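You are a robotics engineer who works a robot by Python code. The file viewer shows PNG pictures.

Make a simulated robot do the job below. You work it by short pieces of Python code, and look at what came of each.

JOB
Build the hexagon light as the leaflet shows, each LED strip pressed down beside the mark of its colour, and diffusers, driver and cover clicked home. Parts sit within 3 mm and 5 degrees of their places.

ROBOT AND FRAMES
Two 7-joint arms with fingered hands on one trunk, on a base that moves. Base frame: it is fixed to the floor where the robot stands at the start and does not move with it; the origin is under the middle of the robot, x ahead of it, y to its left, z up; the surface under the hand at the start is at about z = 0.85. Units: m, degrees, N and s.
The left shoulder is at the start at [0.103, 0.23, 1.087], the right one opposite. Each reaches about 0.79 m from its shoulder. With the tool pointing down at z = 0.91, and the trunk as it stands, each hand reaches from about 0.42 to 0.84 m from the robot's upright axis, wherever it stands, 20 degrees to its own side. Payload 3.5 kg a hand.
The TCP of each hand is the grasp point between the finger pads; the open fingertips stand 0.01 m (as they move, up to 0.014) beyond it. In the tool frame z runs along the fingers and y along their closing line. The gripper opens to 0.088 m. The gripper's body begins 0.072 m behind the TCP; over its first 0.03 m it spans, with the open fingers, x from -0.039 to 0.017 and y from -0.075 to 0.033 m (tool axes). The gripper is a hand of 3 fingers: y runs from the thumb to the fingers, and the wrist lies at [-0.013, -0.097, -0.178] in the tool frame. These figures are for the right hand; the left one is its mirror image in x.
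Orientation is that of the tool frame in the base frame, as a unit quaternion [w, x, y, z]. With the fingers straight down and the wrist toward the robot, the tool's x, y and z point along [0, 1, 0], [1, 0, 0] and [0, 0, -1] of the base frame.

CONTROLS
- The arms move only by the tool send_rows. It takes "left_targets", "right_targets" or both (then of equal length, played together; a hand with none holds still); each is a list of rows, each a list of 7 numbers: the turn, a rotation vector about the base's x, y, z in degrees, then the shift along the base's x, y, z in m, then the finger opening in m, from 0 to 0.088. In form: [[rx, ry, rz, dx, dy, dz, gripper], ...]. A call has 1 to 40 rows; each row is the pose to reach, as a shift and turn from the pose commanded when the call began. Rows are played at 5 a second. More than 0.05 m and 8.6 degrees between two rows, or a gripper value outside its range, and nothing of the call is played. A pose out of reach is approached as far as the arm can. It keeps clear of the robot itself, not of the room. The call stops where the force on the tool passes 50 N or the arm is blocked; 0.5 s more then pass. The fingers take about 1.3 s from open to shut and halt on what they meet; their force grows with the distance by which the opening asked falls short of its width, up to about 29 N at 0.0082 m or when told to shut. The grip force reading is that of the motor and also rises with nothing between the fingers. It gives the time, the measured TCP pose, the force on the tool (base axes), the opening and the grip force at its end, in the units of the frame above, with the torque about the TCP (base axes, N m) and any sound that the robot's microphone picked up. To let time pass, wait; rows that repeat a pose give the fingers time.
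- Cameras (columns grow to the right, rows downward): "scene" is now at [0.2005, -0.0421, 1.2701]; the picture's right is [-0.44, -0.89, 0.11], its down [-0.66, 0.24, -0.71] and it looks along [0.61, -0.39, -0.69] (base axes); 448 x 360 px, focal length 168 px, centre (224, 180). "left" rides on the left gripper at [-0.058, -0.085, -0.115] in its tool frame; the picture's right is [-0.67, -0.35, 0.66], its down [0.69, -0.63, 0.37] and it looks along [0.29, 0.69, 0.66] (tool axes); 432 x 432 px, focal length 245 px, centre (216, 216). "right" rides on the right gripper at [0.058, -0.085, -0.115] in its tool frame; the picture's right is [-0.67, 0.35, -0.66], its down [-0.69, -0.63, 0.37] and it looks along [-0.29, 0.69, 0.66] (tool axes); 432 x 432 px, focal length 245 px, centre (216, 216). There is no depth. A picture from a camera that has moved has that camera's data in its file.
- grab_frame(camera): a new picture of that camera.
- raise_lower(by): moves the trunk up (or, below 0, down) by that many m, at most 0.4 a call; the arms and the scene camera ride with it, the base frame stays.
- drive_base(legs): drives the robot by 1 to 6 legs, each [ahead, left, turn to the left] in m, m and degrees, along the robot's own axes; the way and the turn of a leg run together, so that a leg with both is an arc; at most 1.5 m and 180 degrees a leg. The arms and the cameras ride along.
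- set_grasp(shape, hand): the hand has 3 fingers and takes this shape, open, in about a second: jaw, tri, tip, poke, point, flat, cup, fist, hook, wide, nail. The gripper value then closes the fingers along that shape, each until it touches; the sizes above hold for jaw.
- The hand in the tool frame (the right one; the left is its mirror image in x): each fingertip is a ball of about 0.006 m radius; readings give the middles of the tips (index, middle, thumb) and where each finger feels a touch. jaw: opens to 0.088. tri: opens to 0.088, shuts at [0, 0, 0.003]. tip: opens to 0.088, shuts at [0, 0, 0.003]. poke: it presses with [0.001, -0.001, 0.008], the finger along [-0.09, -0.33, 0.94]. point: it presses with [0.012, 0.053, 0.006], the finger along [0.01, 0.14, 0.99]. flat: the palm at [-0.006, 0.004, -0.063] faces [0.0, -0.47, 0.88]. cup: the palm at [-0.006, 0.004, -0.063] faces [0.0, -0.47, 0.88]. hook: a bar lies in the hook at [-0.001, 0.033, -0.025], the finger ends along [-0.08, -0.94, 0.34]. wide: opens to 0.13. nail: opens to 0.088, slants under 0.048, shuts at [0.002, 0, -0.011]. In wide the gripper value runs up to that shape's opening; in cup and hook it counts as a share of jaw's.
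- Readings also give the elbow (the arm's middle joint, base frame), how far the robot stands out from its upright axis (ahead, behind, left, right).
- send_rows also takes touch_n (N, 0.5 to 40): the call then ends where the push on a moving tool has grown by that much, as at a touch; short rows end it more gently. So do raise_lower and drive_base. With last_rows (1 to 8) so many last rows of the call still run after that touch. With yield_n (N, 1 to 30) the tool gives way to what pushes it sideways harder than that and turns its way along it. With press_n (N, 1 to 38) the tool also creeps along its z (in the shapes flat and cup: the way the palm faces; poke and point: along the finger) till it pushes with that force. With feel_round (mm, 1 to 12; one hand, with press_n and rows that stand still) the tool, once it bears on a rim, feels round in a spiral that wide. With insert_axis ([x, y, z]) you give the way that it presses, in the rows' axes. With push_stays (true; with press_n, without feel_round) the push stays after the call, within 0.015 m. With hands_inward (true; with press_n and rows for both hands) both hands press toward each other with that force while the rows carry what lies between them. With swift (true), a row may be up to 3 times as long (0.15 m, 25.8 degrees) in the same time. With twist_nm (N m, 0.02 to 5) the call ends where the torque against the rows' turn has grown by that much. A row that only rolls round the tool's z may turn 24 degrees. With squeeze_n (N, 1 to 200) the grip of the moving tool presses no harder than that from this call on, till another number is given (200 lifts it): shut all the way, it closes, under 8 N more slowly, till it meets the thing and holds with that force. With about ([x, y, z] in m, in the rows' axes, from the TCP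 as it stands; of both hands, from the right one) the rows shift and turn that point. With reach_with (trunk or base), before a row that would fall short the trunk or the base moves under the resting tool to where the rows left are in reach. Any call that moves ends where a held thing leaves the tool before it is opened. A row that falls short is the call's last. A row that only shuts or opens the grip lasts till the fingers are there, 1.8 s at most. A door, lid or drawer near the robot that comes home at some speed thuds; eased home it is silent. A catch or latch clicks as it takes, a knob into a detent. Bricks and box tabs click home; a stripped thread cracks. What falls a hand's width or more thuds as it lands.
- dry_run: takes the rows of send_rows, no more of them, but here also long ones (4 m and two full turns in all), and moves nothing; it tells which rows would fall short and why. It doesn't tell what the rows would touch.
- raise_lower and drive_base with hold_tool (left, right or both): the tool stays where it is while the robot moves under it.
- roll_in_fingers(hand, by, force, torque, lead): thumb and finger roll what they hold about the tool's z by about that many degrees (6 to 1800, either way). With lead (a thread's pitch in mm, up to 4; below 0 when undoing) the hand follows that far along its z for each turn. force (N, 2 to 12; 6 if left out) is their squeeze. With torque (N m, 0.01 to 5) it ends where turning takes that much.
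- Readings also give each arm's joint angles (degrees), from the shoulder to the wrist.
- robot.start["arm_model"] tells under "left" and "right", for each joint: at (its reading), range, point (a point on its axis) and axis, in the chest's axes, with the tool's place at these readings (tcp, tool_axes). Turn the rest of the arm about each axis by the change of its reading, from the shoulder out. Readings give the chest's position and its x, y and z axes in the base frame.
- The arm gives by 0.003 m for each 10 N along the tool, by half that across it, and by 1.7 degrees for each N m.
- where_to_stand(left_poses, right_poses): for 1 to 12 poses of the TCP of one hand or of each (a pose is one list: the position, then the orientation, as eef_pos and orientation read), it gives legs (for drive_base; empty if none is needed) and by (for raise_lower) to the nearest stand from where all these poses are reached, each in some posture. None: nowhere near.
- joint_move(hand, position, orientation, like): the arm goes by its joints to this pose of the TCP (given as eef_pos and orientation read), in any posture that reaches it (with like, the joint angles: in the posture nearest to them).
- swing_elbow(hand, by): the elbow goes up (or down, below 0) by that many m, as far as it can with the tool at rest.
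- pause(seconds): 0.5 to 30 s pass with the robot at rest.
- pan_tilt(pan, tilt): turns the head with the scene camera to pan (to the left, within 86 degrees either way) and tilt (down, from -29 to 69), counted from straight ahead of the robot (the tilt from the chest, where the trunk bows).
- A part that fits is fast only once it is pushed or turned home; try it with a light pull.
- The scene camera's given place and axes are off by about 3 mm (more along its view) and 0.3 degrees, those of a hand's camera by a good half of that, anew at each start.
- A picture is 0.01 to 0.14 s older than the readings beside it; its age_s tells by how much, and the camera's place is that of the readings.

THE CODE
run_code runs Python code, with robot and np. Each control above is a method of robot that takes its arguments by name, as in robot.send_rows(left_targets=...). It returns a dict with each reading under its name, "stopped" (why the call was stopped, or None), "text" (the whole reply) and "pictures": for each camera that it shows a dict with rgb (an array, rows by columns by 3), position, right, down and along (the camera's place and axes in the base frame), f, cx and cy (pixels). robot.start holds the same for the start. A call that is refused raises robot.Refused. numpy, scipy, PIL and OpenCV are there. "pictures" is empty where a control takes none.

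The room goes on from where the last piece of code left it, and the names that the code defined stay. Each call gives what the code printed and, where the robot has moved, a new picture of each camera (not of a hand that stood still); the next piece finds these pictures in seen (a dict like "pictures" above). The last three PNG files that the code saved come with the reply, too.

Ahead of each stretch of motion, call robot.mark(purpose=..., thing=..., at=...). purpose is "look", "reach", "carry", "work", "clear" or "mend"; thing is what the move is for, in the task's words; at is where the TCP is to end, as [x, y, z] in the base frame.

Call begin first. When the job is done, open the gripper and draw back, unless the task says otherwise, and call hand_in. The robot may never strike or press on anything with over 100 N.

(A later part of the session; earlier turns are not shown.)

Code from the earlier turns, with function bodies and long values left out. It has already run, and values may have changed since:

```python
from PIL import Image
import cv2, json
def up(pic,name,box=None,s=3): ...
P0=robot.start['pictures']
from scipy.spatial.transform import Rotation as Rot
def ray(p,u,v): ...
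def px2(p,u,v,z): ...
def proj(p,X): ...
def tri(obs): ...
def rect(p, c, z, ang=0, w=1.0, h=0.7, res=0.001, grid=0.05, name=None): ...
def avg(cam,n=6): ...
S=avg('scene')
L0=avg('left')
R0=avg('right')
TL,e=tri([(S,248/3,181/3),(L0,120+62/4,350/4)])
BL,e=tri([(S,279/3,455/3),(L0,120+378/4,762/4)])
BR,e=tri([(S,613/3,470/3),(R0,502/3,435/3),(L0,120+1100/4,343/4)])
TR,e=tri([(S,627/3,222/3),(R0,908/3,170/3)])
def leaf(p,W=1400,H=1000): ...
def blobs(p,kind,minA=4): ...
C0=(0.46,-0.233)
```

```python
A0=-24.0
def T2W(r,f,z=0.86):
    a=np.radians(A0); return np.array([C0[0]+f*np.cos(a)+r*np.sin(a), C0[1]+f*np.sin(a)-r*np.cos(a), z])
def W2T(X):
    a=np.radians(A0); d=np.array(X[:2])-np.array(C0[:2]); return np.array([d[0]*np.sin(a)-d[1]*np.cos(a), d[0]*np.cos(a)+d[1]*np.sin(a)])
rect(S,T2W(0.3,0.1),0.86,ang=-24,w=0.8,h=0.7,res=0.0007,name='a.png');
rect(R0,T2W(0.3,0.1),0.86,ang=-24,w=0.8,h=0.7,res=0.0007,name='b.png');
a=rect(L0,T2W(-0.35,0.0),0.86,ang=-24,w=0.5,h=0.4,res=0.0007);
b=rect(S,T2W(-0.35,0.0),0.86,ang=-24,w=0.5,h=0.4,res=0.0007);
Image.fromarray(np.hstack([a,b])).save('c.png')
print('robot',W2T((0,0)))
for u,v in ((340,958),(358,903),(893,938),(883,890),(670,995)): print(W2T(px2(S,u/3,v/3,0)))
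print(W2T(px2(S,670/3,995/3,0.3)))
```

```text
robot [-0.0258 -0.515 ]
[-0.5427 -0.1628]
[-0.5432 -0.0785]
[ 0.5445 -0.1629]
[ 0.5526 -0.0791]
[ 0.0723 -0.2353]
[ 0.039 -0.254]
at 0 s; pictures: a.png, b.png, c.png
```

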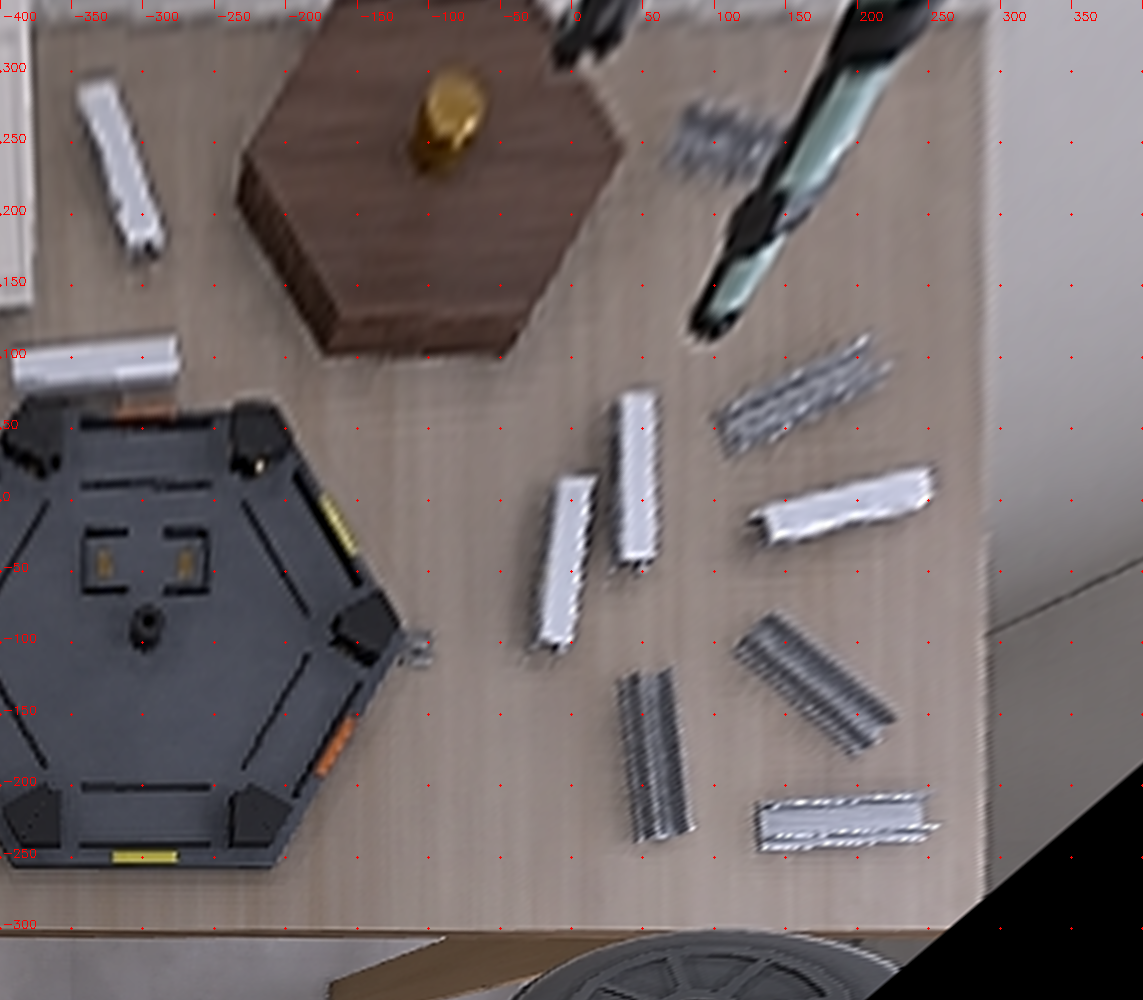

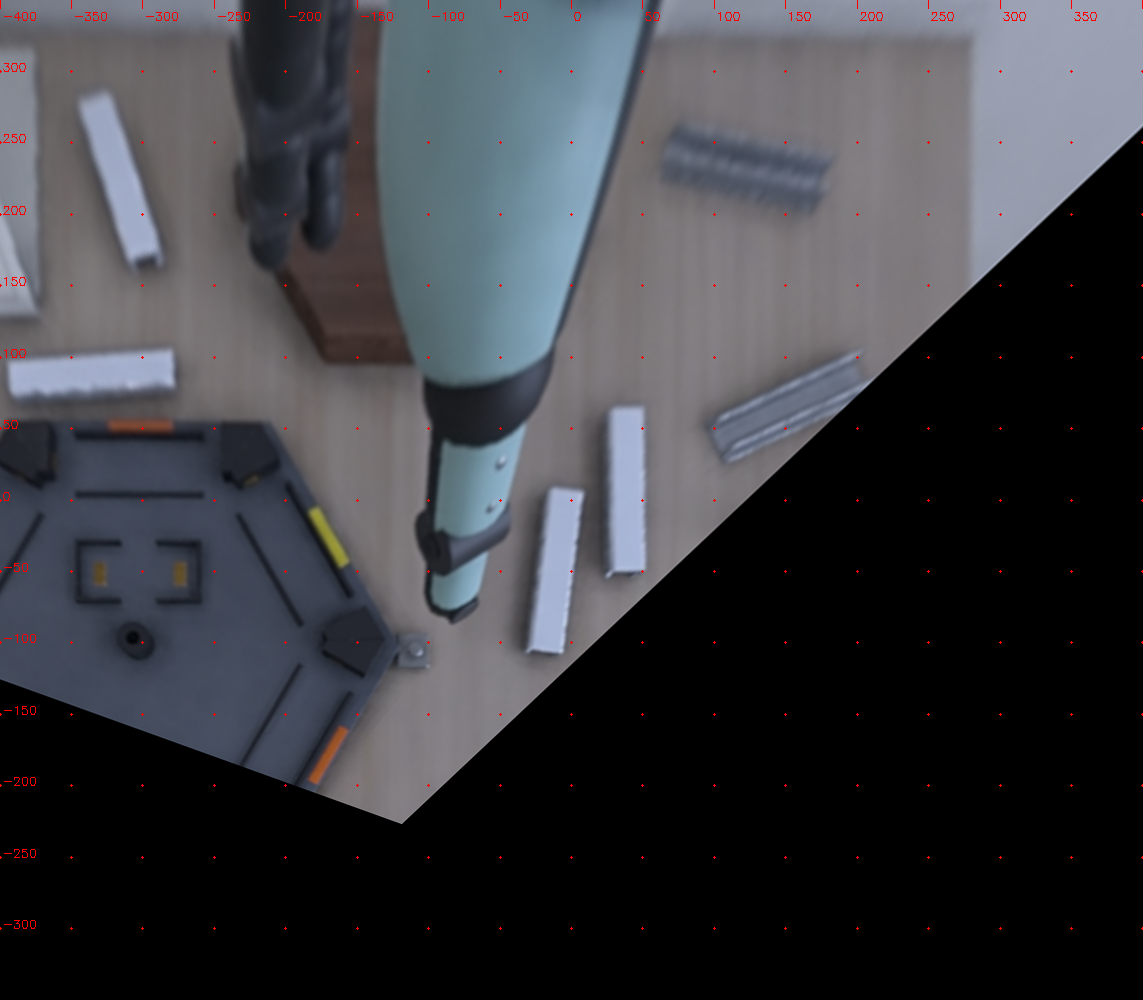

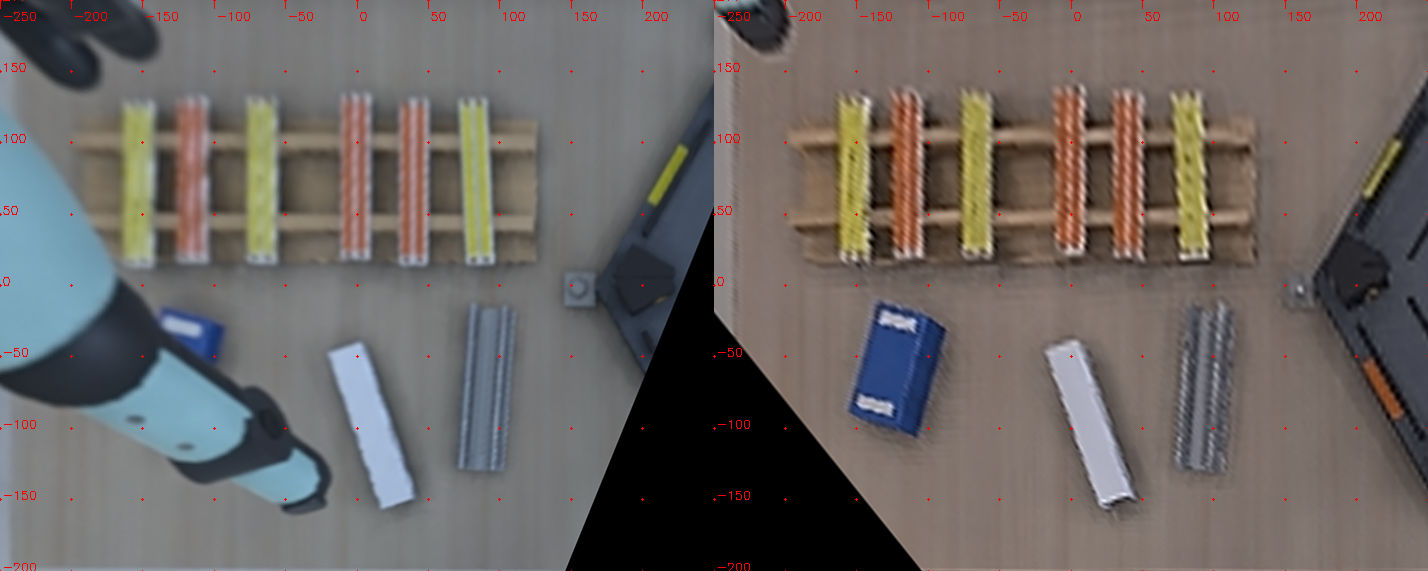

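```python
from scipy.optimize import least_squares
AM=robot.start['arm_model']
def fk(hand,q,full=False):
    m=AM[hand]; R=np.eye(3); t=np.zeros(3); pts=[];axs=[]
    for i in range(7):
        ax=np.array(m['axis'][i]); ax=ax/np.linalg.norm(ax); p=np.array(m['point'][i])
        pts.append(R@p+t); axs.append(R@ax)
        th=np.radians(q[i]-m['at'][i]); K=np.array([[0,-ax[2],ax[1]],[ax[2],0,-ax[0]],[-ax[1],ax[0],0]])
        Ri=np.eye(3)+np.sin(th)*K+(1-np.cos(th))*K@K
        t=t+R@(p-Ri@p); R=R@Ri
    P=R@np.array(m['tcp'])+t; RR=R@np.array(m['tool_axes']).T
    return (P,RR,np.array(pts),np.array(axs)) if full else (P,RR)
def Rtool(psi,tilt=0):
    # psi: yaw of tool y from the table's forward axis
    R0_=np.array([[0,1,0],[1,0,0],[0,0,-1.]]).T
    return Rot.from_euler('z',A0+psi,degrees=True).as_matrix()@R0_@Rot.from_euler('x',tilt,degrees=True).as_matrix()
def quat(R):
    q=Rot.from_matrix(R).as_quat(); return [q[3],q[0],q[1],q[2]]
def q2R(q): return Rot.from_quat([q[1],q[2],q[3],q[0]]).as_matrix()
def chest(r,f,head,cz=1.0673,cx=0.048,pitch=14.16):
    Rz=Rot.from_euler('z',A0+head,degrees=True).as_matrix()
    return T2W(r,f,0)+Rz@np.array([cx,0,cz]), Rz@Rot.from_euler('y',pitch,degrees=True).as_matrix()
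def ik(hand,ch,P,R,q0,it=60,margin=3):
    Pc=ch[1].T@(P-ch[0]); Rc=ch[1].T@R; q=np.array(q0,float); rg=np.array(AM[hand]['range'])+[margin,-margin]
    for k in range(it):
        p,r,pts,axs=fk(hand,q,True)
        e=np.r_[Pc-p,0.3*Rot.from_matrix(Rc@r.T).as_rotvec()]
        if np.linalg.norm(e)<3e-4: break
        J=np.vstack([np.cross(axs,p-pts).T,0.3*axs.T])
        for _ in range(3):
            dq=J.T@np.linalg.solve(J@J.T+1e-4*np.eye(6),e)
            bad=((q<=rg[:,0]+1e-6)&(dq<0))|((q>=rg[:,1]-1e-6)&(dq>0))
            if not bad.any(): break
            J[:,bad]=0
        dq=np.degrees(dq); dq*=min(1,15/np.abs(dq).max())
        q=np.clip(q+dq,rg[:,0],rg[:,1])
    return q,np.linalg.norm(e)
for h in ('left','right'):
    p,r,pts,axs=fk(h,AM[h]['at'],True); print(h,np.linalg.norm(np.diff(pts,axis=0),axis=1), r.T@(pts[5]-p), r.T@(pts[6]-p))
BAY={k:(0.124*np.sin(np.radians(60*k)),0.124*np.cos(np.radians(60*k))) for k in range(6)} # 0 far, 1 far right, 2 near right, 3 near, 4 near left, 5 far left
BAYANG={0:0,1:-60,2:60,3:0,4:-60,5:60}
CH={1:(-.258,-.073,87),2:(.357,-.082,97),3:(.468,-.033,-42),4:(.488,-.127,4),5:(.455,.166,25),6:(.42,.33,-12)}
DF={1:(-.34,-.098,109),2:(-.036,.19,4),3:(-.017,.327,109),4:(.29,.05,83),5:(.338,.107,90),6:(.487,.092,15)}
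def pose(r,f,psi,z=0.865): return list(T2W(r,f,z))+quat(Rtool(psi))
import time
t=time.time()
def w2s(L=None,R=None):
    kw={}
    if L: kw['left_poses']=[[float(x) for x in pose(*a)] for a in L]
    if R: kw['right_poses']=[[float(x) for x in pose(*a)] for a in R]
    return robot.where_to_stand(**kw)
print(w2s(R=[CH[k] for k in (2,3,4,5,6)]+[(*BAY[k],BAYANG[k]) for k in (0,1,2,3,5)])['text']);print(time.time()-t)
print(w2s(L=[(-.503,.073,-90),(-.266,.073,-90),(-.475,-.06,-103),(-.258,-.073,-93)]+[(*BAY[k],BAYANG[k]) for k in range(6)])['text']);print(time.time()-t)
```

```text
left [0.0674 0.0904 0.2128 0.0959 0.1943 0.055 ] [ 0.0127 -0.0969 -0.1778] [ 0.0126 -0.0638 -0.1339]
right [0.0674 0.0903 0.2128 0.096  0.1943 0.055 ] [-0.0127 -0.0969 -0.1778] [-0.0127 -0.0638 -0.1339]
legs: [[0.075, -0.075, 0.0]]
by: 0.1
0.4404571056365967
legs: [[0.075, 0.0, 0.0], [0.0, 0.0, -30.0]]
by: 0.0
0.8232271671295166
at 0 s; pictures: scene
```

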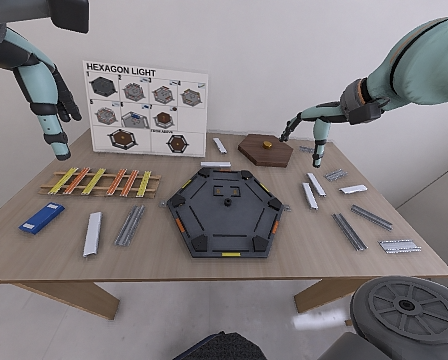

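```python
ST=robot.start
def curpose(h,st=None):
    st=st or ST; return np.array(st[h+'_eef_pos']),q2R(st[h+'_orientation'])
def virt(stand,P,R):
    # map a world pose to where it would lie relative to the present robot, were the robot at 'stand'
    r,f,head=stand[:3]; o=T2W(r,f,0); x,y,hh=ST['robot x, y, heading']
    Q=Rot.from_euler('z',hh-(A0+head),degrees=True).as_matrix()
    dz=stand[3] if len(stand)>3 else 0
    return np.array([x,y,-dz])+Q@(P-o),Q@R
def dry(h,stand,seq):
    p0,r0=curpose(h); rows=[]
    for (r,f,z,psi) in seq:
        P,R=virt(stand,T2W(r,f,z),Rtool(psi))
        rows.append([float(x) for x in np.r_[Rot.from_matrix(R@r0.T).as_rotvec(degrees=True),P-p0,0.05]])
    return robot.dry_run(**{h+'_targets':rows})
o=dry('right',(0,-0.48,0),[(.357,-.082,.93,97),(.357,-.082,.865,97),(*BAY[2],.93,60),(*BAY[2],.875,60),(*BAY[3],.93,0),(*BAY[3],.875,0),(*BAY[1],.93,-60),(*BAY[1],.875,-60),(.42,.33,.865,-12)])
print(o.keys());print(o['text'])
```

```text
dict_keys(['stopped', 'text', 'right hand would fall short', 'right fingertips at the last pose, as now bent (base frame)', 'pictures'])
right hand would fall short: row 9 (row 9: the arm is stretched; short by 0.047 m and 5.0 degrees; the last pose is in reach with the trunk moved by -0.1 m; with reach_with the robot looks for a place from which the rows are in reach)
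right fingertips at the last pose, as now bent (base frame): [[0.856, -0.423, 0.865], [0.854, -0.437, 0.864], [0.758, -0.407, 0.866]]
at 0 s; pictures: scene
```

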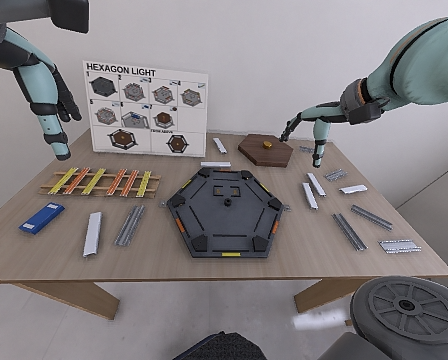

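```python
def ok(h,stand,r,f,psi,z=0.865):
    o=dry(h,stand,[(r,f,0.96,psi/2),(r,f,0.96,psi),(r,f,z,psi)])
    t=o['text']; k=h+' hand would fall short'
    s=o.get(k)
    return s
t=time.time()
print(ok('right',(0,-0.46,0),*CH[4]), ok('right',(0,-0.46,0),*CH[6]))
items={'right':[('c2',*CH[2]),('c2b',.357,-.082,-83),('c3',*CH[3]),('c4',*CH[4]),('c5',*CH[5]),('c6',*CH[6]),('d2',*DF[2]),('d3',*DF[3]),('d3b',-.017,.327,-71),('d4',*DF[4]),('d6',*DF[6]),('cov',.19,.31,0)]+[('b%d'%k,*BAY[k],BAYANG[k]) for k in range(6)]+[('b1x',*BAY[1],120),('b4x',*BAY[4],120)],
 'left':[('c1',-.258,-.073,-93),('d1',-.34,-.098,-71),('d2',*DF[2]),('d3',-.017,.327,-71),('sL',-.503,.073,-90),('sR',-.266,.073,-90),('drv',-.475,-.06,-103)]+[('b%d'%k,*BAY[k],BAYANG[k]) for k in range(6)]+[('b2x',*BAY[2],-120),('b5x',*BAY[5],-120)]}
for stand in [(0.0,-0.46,0),(0.03,-0.43,0)]:
    print(stand)
    for h in items:
        for n,r,f,psi in items[h]:
            s=ok(h,stand,r,f,psi)
            if s and s!='none' and 'row' in str(s)[:4]: print(' ',h,n,str(s)[:170])
print(time.time()-t)
```

```text
row 1, 2 (row 1: joint 2 at its end (1 is at the shoulder); short by 0.025 m and 0.0 degrees; another posture of the arm reaches the last pose; with reach_with the robot looks for a place from which the rows are in reach) row 1, 2, 3 (row 1: the arm is stretched; short by 0.029 m and 0.0 degrees; the last pose is in reach with the trunk moved by -0.05 m; with reach_with the robot looks for a place from which the rows are in reach)
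(0.0, -0.46, 0)
  right c2b row 1, 2, 3 (row 1: joint 2, 4 at its end (1 is at the shoulder); short by 0.032 m and 10.0 degrees; another posture of the arm reaches the last pose; with reach_with the
  right c4 row 1, 2 (row 1: joint 2 at its end (1 is at the shoulder); short by 0.025 m and 0.0 degrees; another posture of the arm reaches the last pose; with reach_with the robot 
  right c6 row 1, 2, 3 (row 1: the arm is stretched; short by 0.029 m and 0.0 degrees; the last pose is in reach with the trunk moved by -0.05 m; with reach_with the robot looks for
  right d2 row 1, 2, 3 (row 1: the arm would meet the other arm; short by 0.041 m and 0.0 degrees; another posture of the arm reaches the last pose; with reach_with the robot looks 
  right d3 row 1, 2, 3 (row 1: the arm is stretched; short by 0.07 m and 7.0 degrees; no clear posture reaches the last pose from here; it does with the base 0.2 m ahead and 0.0 to 
  right d3b row 1, 2, 3 (row 1: the arm is stretched; short by 0.075 m and 5.0 degrees; no clear posture reaches the last pose from here; it does with the base 0.141 m ahead and 0.14
  right b3 row 1, 2, 3 (row 1: joint 2, 4 at its end (1 is at the shoulder); short by 0.114 m and 0.0 degrees; another posture of the arm reaches the last pose; with reach_with the 
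  right b4 row 2, 3 (row 2: the arm would meet the robot's body; short by 0.0 m and 21.0 degrees; another posture of the arm reaches the last pose; with reach_with the robot looks f
  right b5 row 1, 2, 3 (row 1: the arm would meet the other arm; short by 0.082 m and 5.0 degrees; another posture of the arm reaches the last pose; with reach_with the robot looks 
  right b4x row 2, 3 (row 2: the arm would meet the other arm; short by 0.0 m and 50.0 degrees; another posture of the arm reaches the last pose; with reach_with the robot looks for 
  left d3 row 1, 2, 3 (row 1: the arm is stretched; short by 0.042 m and 4.0 degrees; no clear posture reaches the last pose from here; it does with the base 0.1 m ahead and 0.0 to
  left sL row 2 (row 2: joint 5 at its end (1 is at the shoulder); short by 0.001 m and 5.0 degrees; another posture of the arm reaches the last pose; with reach_with the robot loo
  left drv row 2, 3 (row 2: joint 3, 5 at its end (1 is at the shoulder); short by 0.002 m and 23.0 degrees; another posture of the arm reaches the last pose; with reach_with the ro
  left b2 row 2, 3 (row 2: the arm would meet the robot's body; short by 0.0 m and 19.0 degrees; another posture of the arm reaches the last pose; with reach_with the robot looks f
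  left b3 row 3 (row 3: joint 7 at its end (1 is at the shoulder); short by 0.007 m and 0.0 degrees; another posture of the arm reaches the last pose; with reach_with the robot loo
(0.03, -0.43, 0)
  right c2b row 1, 2, 3 (row 1: joint 2, 4 at its end (1 is at the shoulder); short by 0.067 m and 21.0 degrees; another posture of the arm reaches the last pose; with reach_with the
  right c4 row 1, 2, 3 (row 1: joint 2 at its end (1 is at the shoulder); short by 0.061 m and 1.0 degrees; another posture of the arm reaches the last pose; with reach_with the rob
  right d2 row 1, 2, 3 (row 1: the arm would meet the other arm; short by 0.085 m and 0.0 degrees; another posture of the arm reaches the last pose; with reach_with the robot looks 
  right d3 row 1, 2, 3 (row 1: the arm is stretched; short by 0.047 m and 5.0 degrees; no clear posture reaches the last pose from here; it does with the base 0.2 m ahead and 0.0 to
  right d3b row 1, 2, 3 (row 1: the arm is stretched; short by 0.063 m and 4.0 degrees; no clear posture reaches the last pose from here; it does with the base 0.141 m ahead and 0.14
  right b0 row 1, 2 (row 1: the arm would meet the other arm; short by 0.024 m and 0.0 degrees; another posture of the arm reaches the last pose; with reach_with the robot looks for
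  right b1 row 2, 3 (row 2: the arm would meet the other arm; short by 0.0 m and 9.0 degrees; another posture of the arm reaches the last pose; with reach_with the robot looks for a
  right b3 row 1, 2, 3 (row 1: joint 4 at its end (1 is at the shoulder); short by 0.213 m and 0.0 degrees; another posture of the arm reaches the last pose; with reach_with the rob
  right b4 row 1, 2, 3 (row 1: the arm would meet the robot's body; short by 0.017 m and 1.0 degrees; the last pose is in reach with the trunk moved by 0.05 m; with reach_with the r
  right b5 row 1, 2, 3 (row 1: the arm would meet the other arm; short by 0.099 m and 5.0 degrees; another posture of the arm reaches the last pose; with reach_with the robot looks 
  right b4x row 2, 3 (row 2: the arm would meet the other arm; short by 0.0 m and 42.0 degrees; another posture of the arm reaches the last pose; with reach_with the robot looks for 
  left d3 row 2, 3 (row 2: the arm is stretched; short by 0.002 m and 33.0 degrees; the last pose is in reach with the trunk moved by -0.1 m; with reach_with the robot looks for a 
  left sL row 2, 3 (row 2: joint 5 at its end (1 is at the shoulder); short by 0.001 m and 11.0 degrees; another posture of the arm reaches the last pose; with reach_with the robot
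  left drv row 2, 3 (row 2: joint 1, 5 at its end (1 is at the shoulder); short by 0.001 m and 25.0 degrees; another posture of the arm reaches the last pose; with reach_with the ro
  left b2 row 2, 3 (row 2: the arm would meet the robot's body; short by 0.001 m and 21.0 degrees; another posture of the arm reaches the last pose; with reach_with the robot looks
  left b3 row 1, 2, 3 (row 1: joint 4, 7 at its end (1 is at the shoulder); short by 0.037 m and 0.0 degrees; the last pose is in reach with the trunk moved by 0.05 m; with reach_w
  left b4 row 1, 2, 3 (row 1: joint 4 at its end (1 is at the shoulder); short by 0.055 m and 7.0 degrees; another posture of the arm reaches the last pose; with reach_with the rob
33.385048627853394
at 0 s; pictures: scene
```

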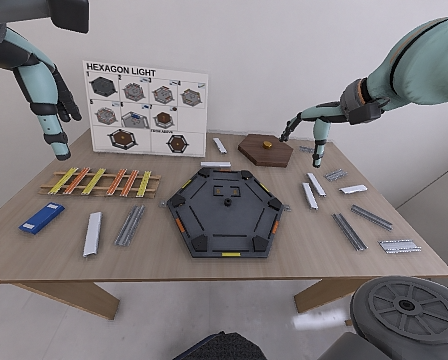

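```python
import re
def short(s):
    m=re.search(r'^(row [\d, ]+)\(row \d+: ([^;]*); short by ([\d.]+) m and ([\d.]+) degrees; ([^;]*)',s)
    return (m.group(1)+'|'+m.group(2).replace(' (1 is at the shoulder)','')+'|'+m.group(3)+'|'+m.group(4)+'|'+m.group(5)[:70]) if m else s
for stand in [(-0.026,-0.515,0),(0.0,-0.55,0),(0.0,-0.40,0)]:
    print(stand)
    for h in items:
        for n,r,f,psi in items[h]:
            if stand[1]>-0.45 and n not in ('c6','c5','d3','d3b','d2','cov','b0','b1','b5'): continue
            s=ok(h,stand,r,f,psi)
            if s and 'row' in str(s)[:4]: print(' ',h,n,short(s))
```

```text
(-0.026, -0.515, 0)
  right c2 row 2, 3 |joint 5 at its end|0.0|17.0|another posture of the arm reaches the last pose
  right c6 row 1, 2, 3 |the arm is stretched|0.095|2.0|no clear posture reaches the last pose from here
  right d3 row 1, 2, 3 |the arm is stretched|0.117|11.0|no clear posture reaches the last pose from here
  right d3b row 1, 2, 3 |the arm is stretched|0.115|7.0|no clear posture reaches the last pose from here
  right cov row 1, 2, 3 |the arm is stretched|0.035|0.0|the last pose is in reach with the trunk moved by -0.1 m
  right b3 row 1, 2, 3 |joint 2 at its end|0.089|0.0|another posture of the arm reaches the last pose
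  right b4 row 2, 3 |the arm would meet the other arm|0.0|22.0|another posture of the arm reaches the last pose
  right b5 row 1, 2, 3 |the arm would meet the other arm|0.043|3.0|another posture of the arm reaches the last pose
  right b4x row 1, 2, 3 |the arm would meet the other arm|0.009|1.0|another posture of the arm reaches the last pose
  left d3 row 1, 2, 3 |the arm is stretched|0.106|9.0|no clear posture reaches the last pose from here
  left sL row 2, 3 |the arm is stretched|0.002|8.0|the last pose is in reach with the trunk moved by -0.05 m
  left drv row 2, 3 |joint 5 at its end|0.001|19.0|another posture of the arm reaches the last pose
  left b2 row 1, 2, 3 |the arm would meet the robot's body|0.009|1.0|another posture of the arm reaches the last pose
(0.0, -0.55, 0)
  right c6 row 1, 2, 3 |the arm is stretched|0.122|1.0|no clear posture reaches the last pose from here
  right d2 row 1, 2 |the arm is stretched|0.004|0.0|another posture of the arm reaches the last pose
  right d3 row 1, 2, 3 |the arm is stretched|0.159|15.0|no clear posture reaches the last pose from here
  right d3b row 1, 2, 3 |the arm is stretched|0.158|9.0|no clear posture reaches the last pose from here
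  right cov row 1, 2, 3 |the arm is stretched|0.074|0.0|no clear posture reaches the last pose from here
  right b4 row 1, 2, 3 |the arm would meet the other arm|0.121|8.0|another posture of the arm reaches the last pose
  right b5 row 1, 2, 3 |the arm would meet the other arm|0.089|5.0|another posture of the arm reaches the last pose
  right b4x row 1, 2, 3 |the arm would meet the other arm|0.031|4.0|another posture of the arm reaches the last pose
  left d3 row 1, 2, 3 |the arm is stretched|0.138|11.0|no clear posture reaches the last pose from here
  left sL row 2, 3 |the arm is stretched|0.0|36.0|no clear posture reaches the last pose from here
  left drv row 2, 3 |joint 5 at its end|0.002|20.0|another posture of the arm reaches the last pose
  left b2 row 2, 3 |the arm would meet the robot's body|0.001|21.0|another posture of the arm reaches the last pose
(0.0, -0.4, 0)
  right d2 row 1, 2, 3 |the arm would meet the other arm|0.034|0.0|another posture of the arm reaches the last pose
  right d3 row 1, 2, 3 |the arm is stretched|0.007|1.0|no clear posture reaches the last pose from here
  right d3b row 1, 2, 3 |the arm is stretched|0.022|2.0|no clear posture reaches the last pose from here
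  right b5 row 1, 2, 3 |the arm would meet the other arm|0.054|3.0|another posture of the arm reaches the last pose
  left d3 row 2, 3 |the arm is stretched|0.002|14.0|the last pose is in reach with the trunk moved by -0.05 m
at 0 s; pictures: scene
```

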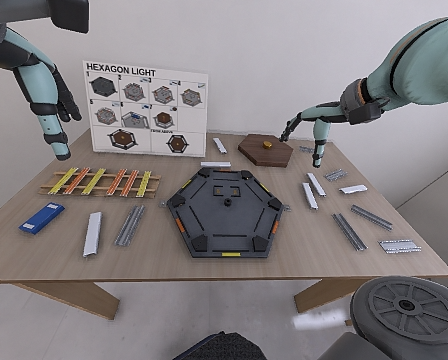

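```python
S_start=S
robot.mark(purpose='look',thing='table edge and hexagon light frame',at=[0.393,-0.342,1.08])
ST=robot.pan_tilt(pan=-3,tilt=50)
print(ST['text'])
S1=avg('scene'); up(S1,'a.png',s=3)
rect(S1,(0.3,0),0.85,ang=0,w=0.9,h=0.7,res=0.001,name='b.png');
```

```text
time_s: 1.3
left_eef_pos: [0.4653, 0.0416, 1.1409]
left_orientation: [-0.001, 0.707, 0.707, 0.0]
left_wrist_force: [0.3, 0.2, 0.0]
left_torque: [0.03, -0.05, 0.02]
left_width: 0.0876
left_finger_force: 0.1
left_shape: jaw
left_fingertips: [[-0.0047, 0.0489, 0.002], [0.0092, 0.0498, 0.0027], [0.0004, -0.0504, 0.0014]]
left_joint angles: [136.7, 56.0, -74.7, 107.8, 130.4, -113.1, 119.5]
left_elbow: [0.321, 0.3333, 1.2686]
right_eef_pos: [0.3928, -0.3417, 1.0803]
right_orientation: [-0.002, 0.707, 0.707, 0.0]
right_wrist_force: [0.7, 0.3, 1.3]
right_torque: [0.01, -0.01, 0.01]
right_width: 0.0877
right_finger_force: 0.1
right_shape: jaw
right_fingertips: [[0.005, 0.049, 0.0022], [-0.0088, 0.0506, 0.0028], [-0.0002, -0.0499, 0.0002]]
right_joint angles: [55.6, 145.8, -26.1, 130.2, 139.9, -56.0, 41.9]
right_elbow: [0.0154, -0.4334, 1.2772]
trunk travel left (down, up): [-0.15, 0.305]
robot x, y, heading: [-0.002, -0.0, 0.1]
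stands out: [0.53, 0.234, 0.389, 0.51]
chest position: [0.0459, 0.0003, 1.0673]
chest axes: [[0.9696, 0.0002, -0.2446], [0.0, 1.0, 0.0009], [0.2446, -0.0009, 0.9696]]
head pan, tilt: [-3.0, 50.0]
at 1 s; pictures: scene, a.png, b.png
```

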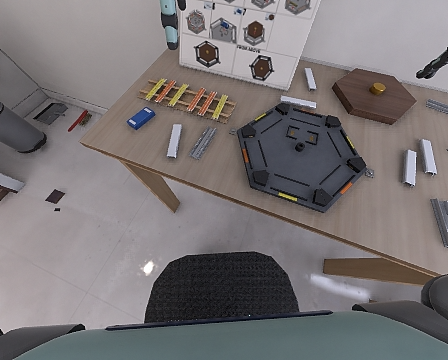

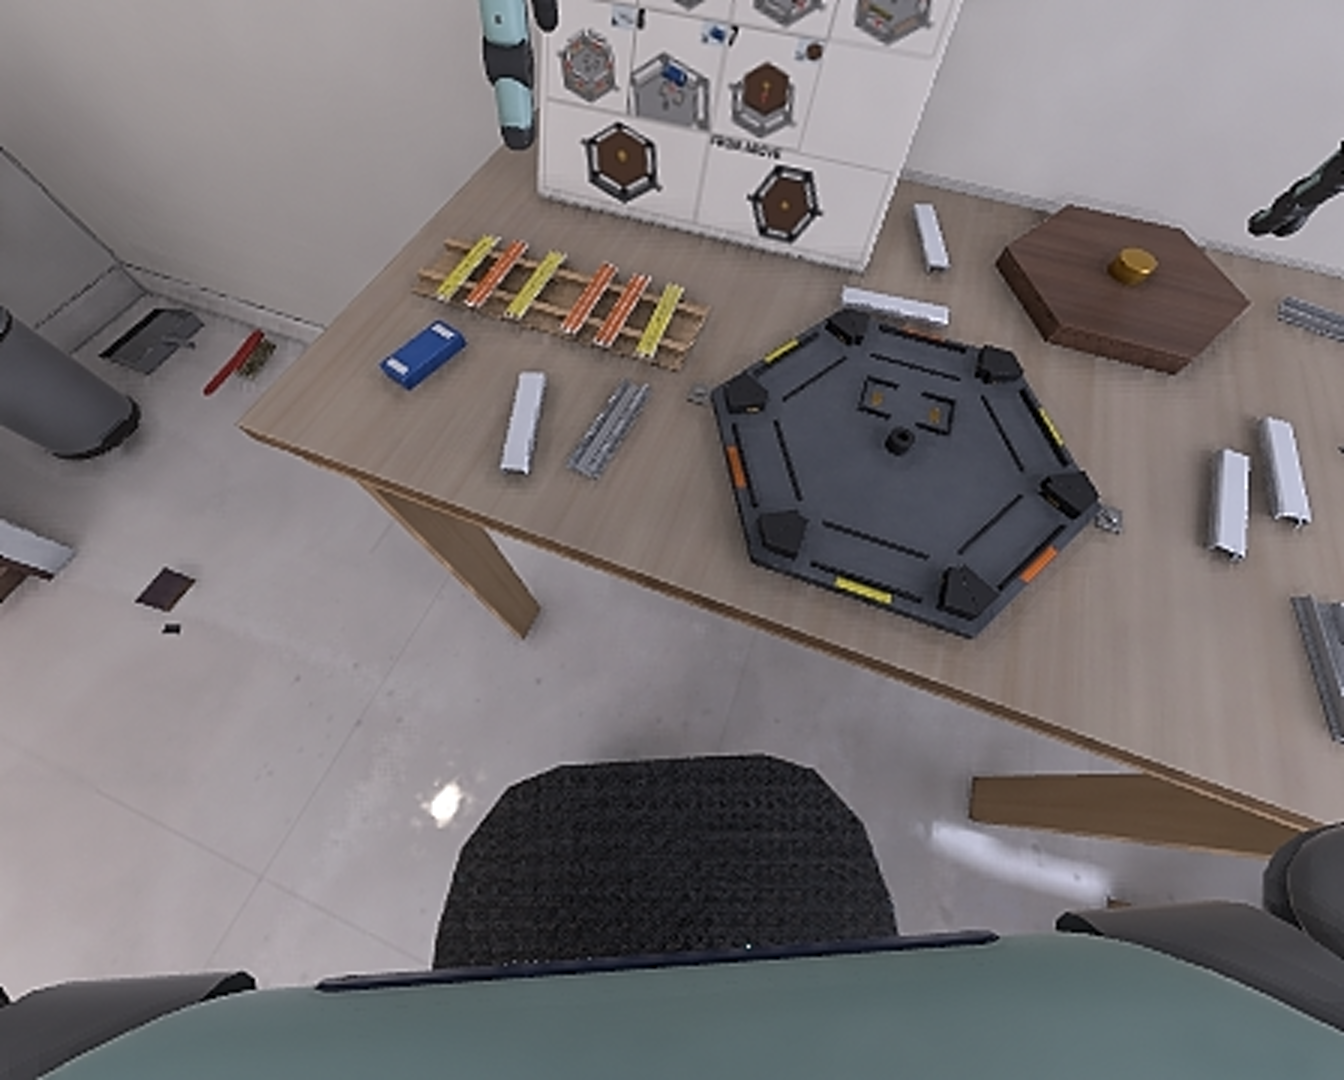

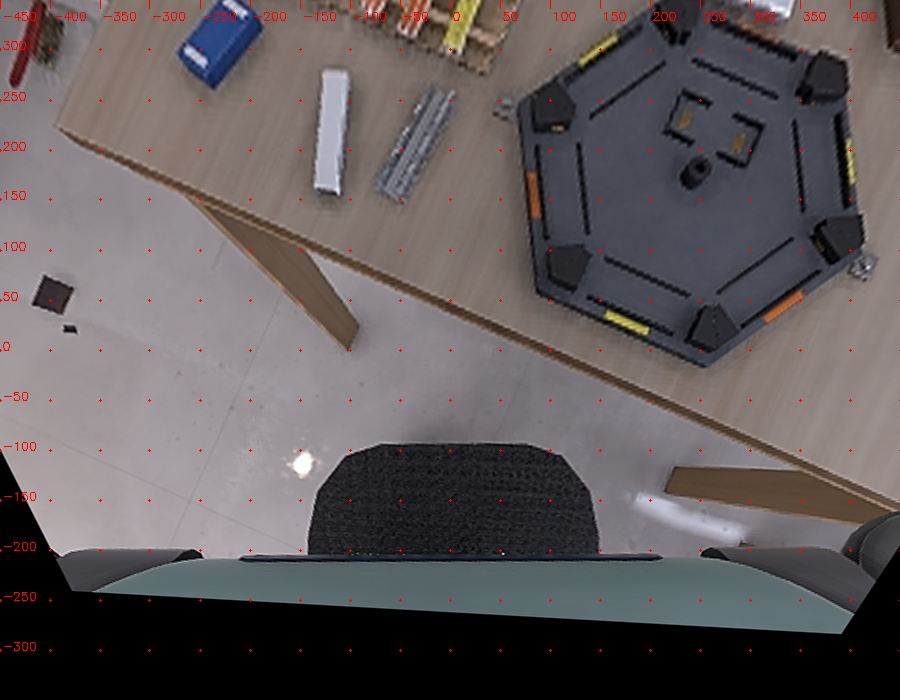

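```python
def leg_to(r,f,head):
    x,y,h=ST['robot x, y, heading']; g=T2W(r,f)[:2]-[x,y]; a=np.radians(h)
    d=np.array([g[0]*np.cos(a)+g[1]*np.sin(a),-g[0]*np.sin(a)+g[1]*np.cos(a)])
    th=np.radians(A0+head-h)
    if abs(th)>1e-3:
        V=np.array([[np.sin(th),-(1-np.cos(th))],[1-np.cos(th),np.sin(th)]])/th; d=np.linalg.solve(V,d)
    return [float(d[0]),float(d[1]),float(np.degrees(th))]
lg=leg_to(0.0,-0.39,0);print(lg)
robot.mark(purpose='reach',thing='channel',at=[float(x) for x in T2W(0.342,0.003,1.08)])
ST=robot.drive_base(legs=[lg])
print(ST['text']); print(W2T(ST['robot x, y, heading']))
S2=avg('scene');L2=avg('left');R2=avg('right')
up(S2,'a.png',s=3);up(L2,'b.png',s=3);up(R2,'c.png',s=3)
```

```text
[0.11970621173466091, -0.05124830587097283, -24.1]
time_s: 3.5
left_eef_pos: [0.5456, -0.2292, 1.1411]
left_orientation: [-0.002, 0.841, 0.542, 0.0]
left_wrist_force: [0.9, -0.2, 0.1]
left_torque: [-0.01, 0.0, -0.03]
left_width: 0.0876
left_finger_force: 0.0
left_shape: jaw
left_fingertips: [[-0.0047, 0.0489, 0.002], [0.0092, 0.0498, 0.0027], [0.0004, -0.0504, 0.0014]]
left_joint angles: [136.7, 56.0, -74.8, 107.9, 130.5, -113.1, 119.6]
left_elbow: [0.5355, 0.0985, 1.2721]
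right_eef_pos: [0.3222, -0.5476, 1.0802]
right_orientation: [-0.001, 0.84, 0.542, 0.001]
right_wrist_force: [0.5, 0.5, 0.5]
right_torque: [0.03, 0.0, 0.03]
right_width: 0.0878
right_finger_force: 0.0
right_shape: jaw
right_fingertips: [[0.005, 0.049, 0.0022], [-0.0088, 0.0506, 0.0028], [-0.0002, -0.0499, 0.0002]]
right_joint angles: [55.6, 145.8, -26.1, 130.3, 139.9, -56.0, 42.0]
right_elbow: [-0.0588, -0.4781, 1.2762]
trunk travel left (down, up): [-0.15, 0.305]
robot x, y, heading: [0.1066, -0.0755, -24.5]
stands out: [0.529, 0.263, 0.389, 0.51]
chest position: [0.1471, -0.0943, 1.0673]
chest axes: [[0.8832, -0.4002, -0.2446], [0.4129, 0.9108, 0.0009], [0.2224, -0.1018, 0.9696]]
head pan, tilt: [-3.0, 50.0]
[-0.0001 -0.3869]
at 4 s; pictures: scene, right, left, a.png, b.png, c.png
```

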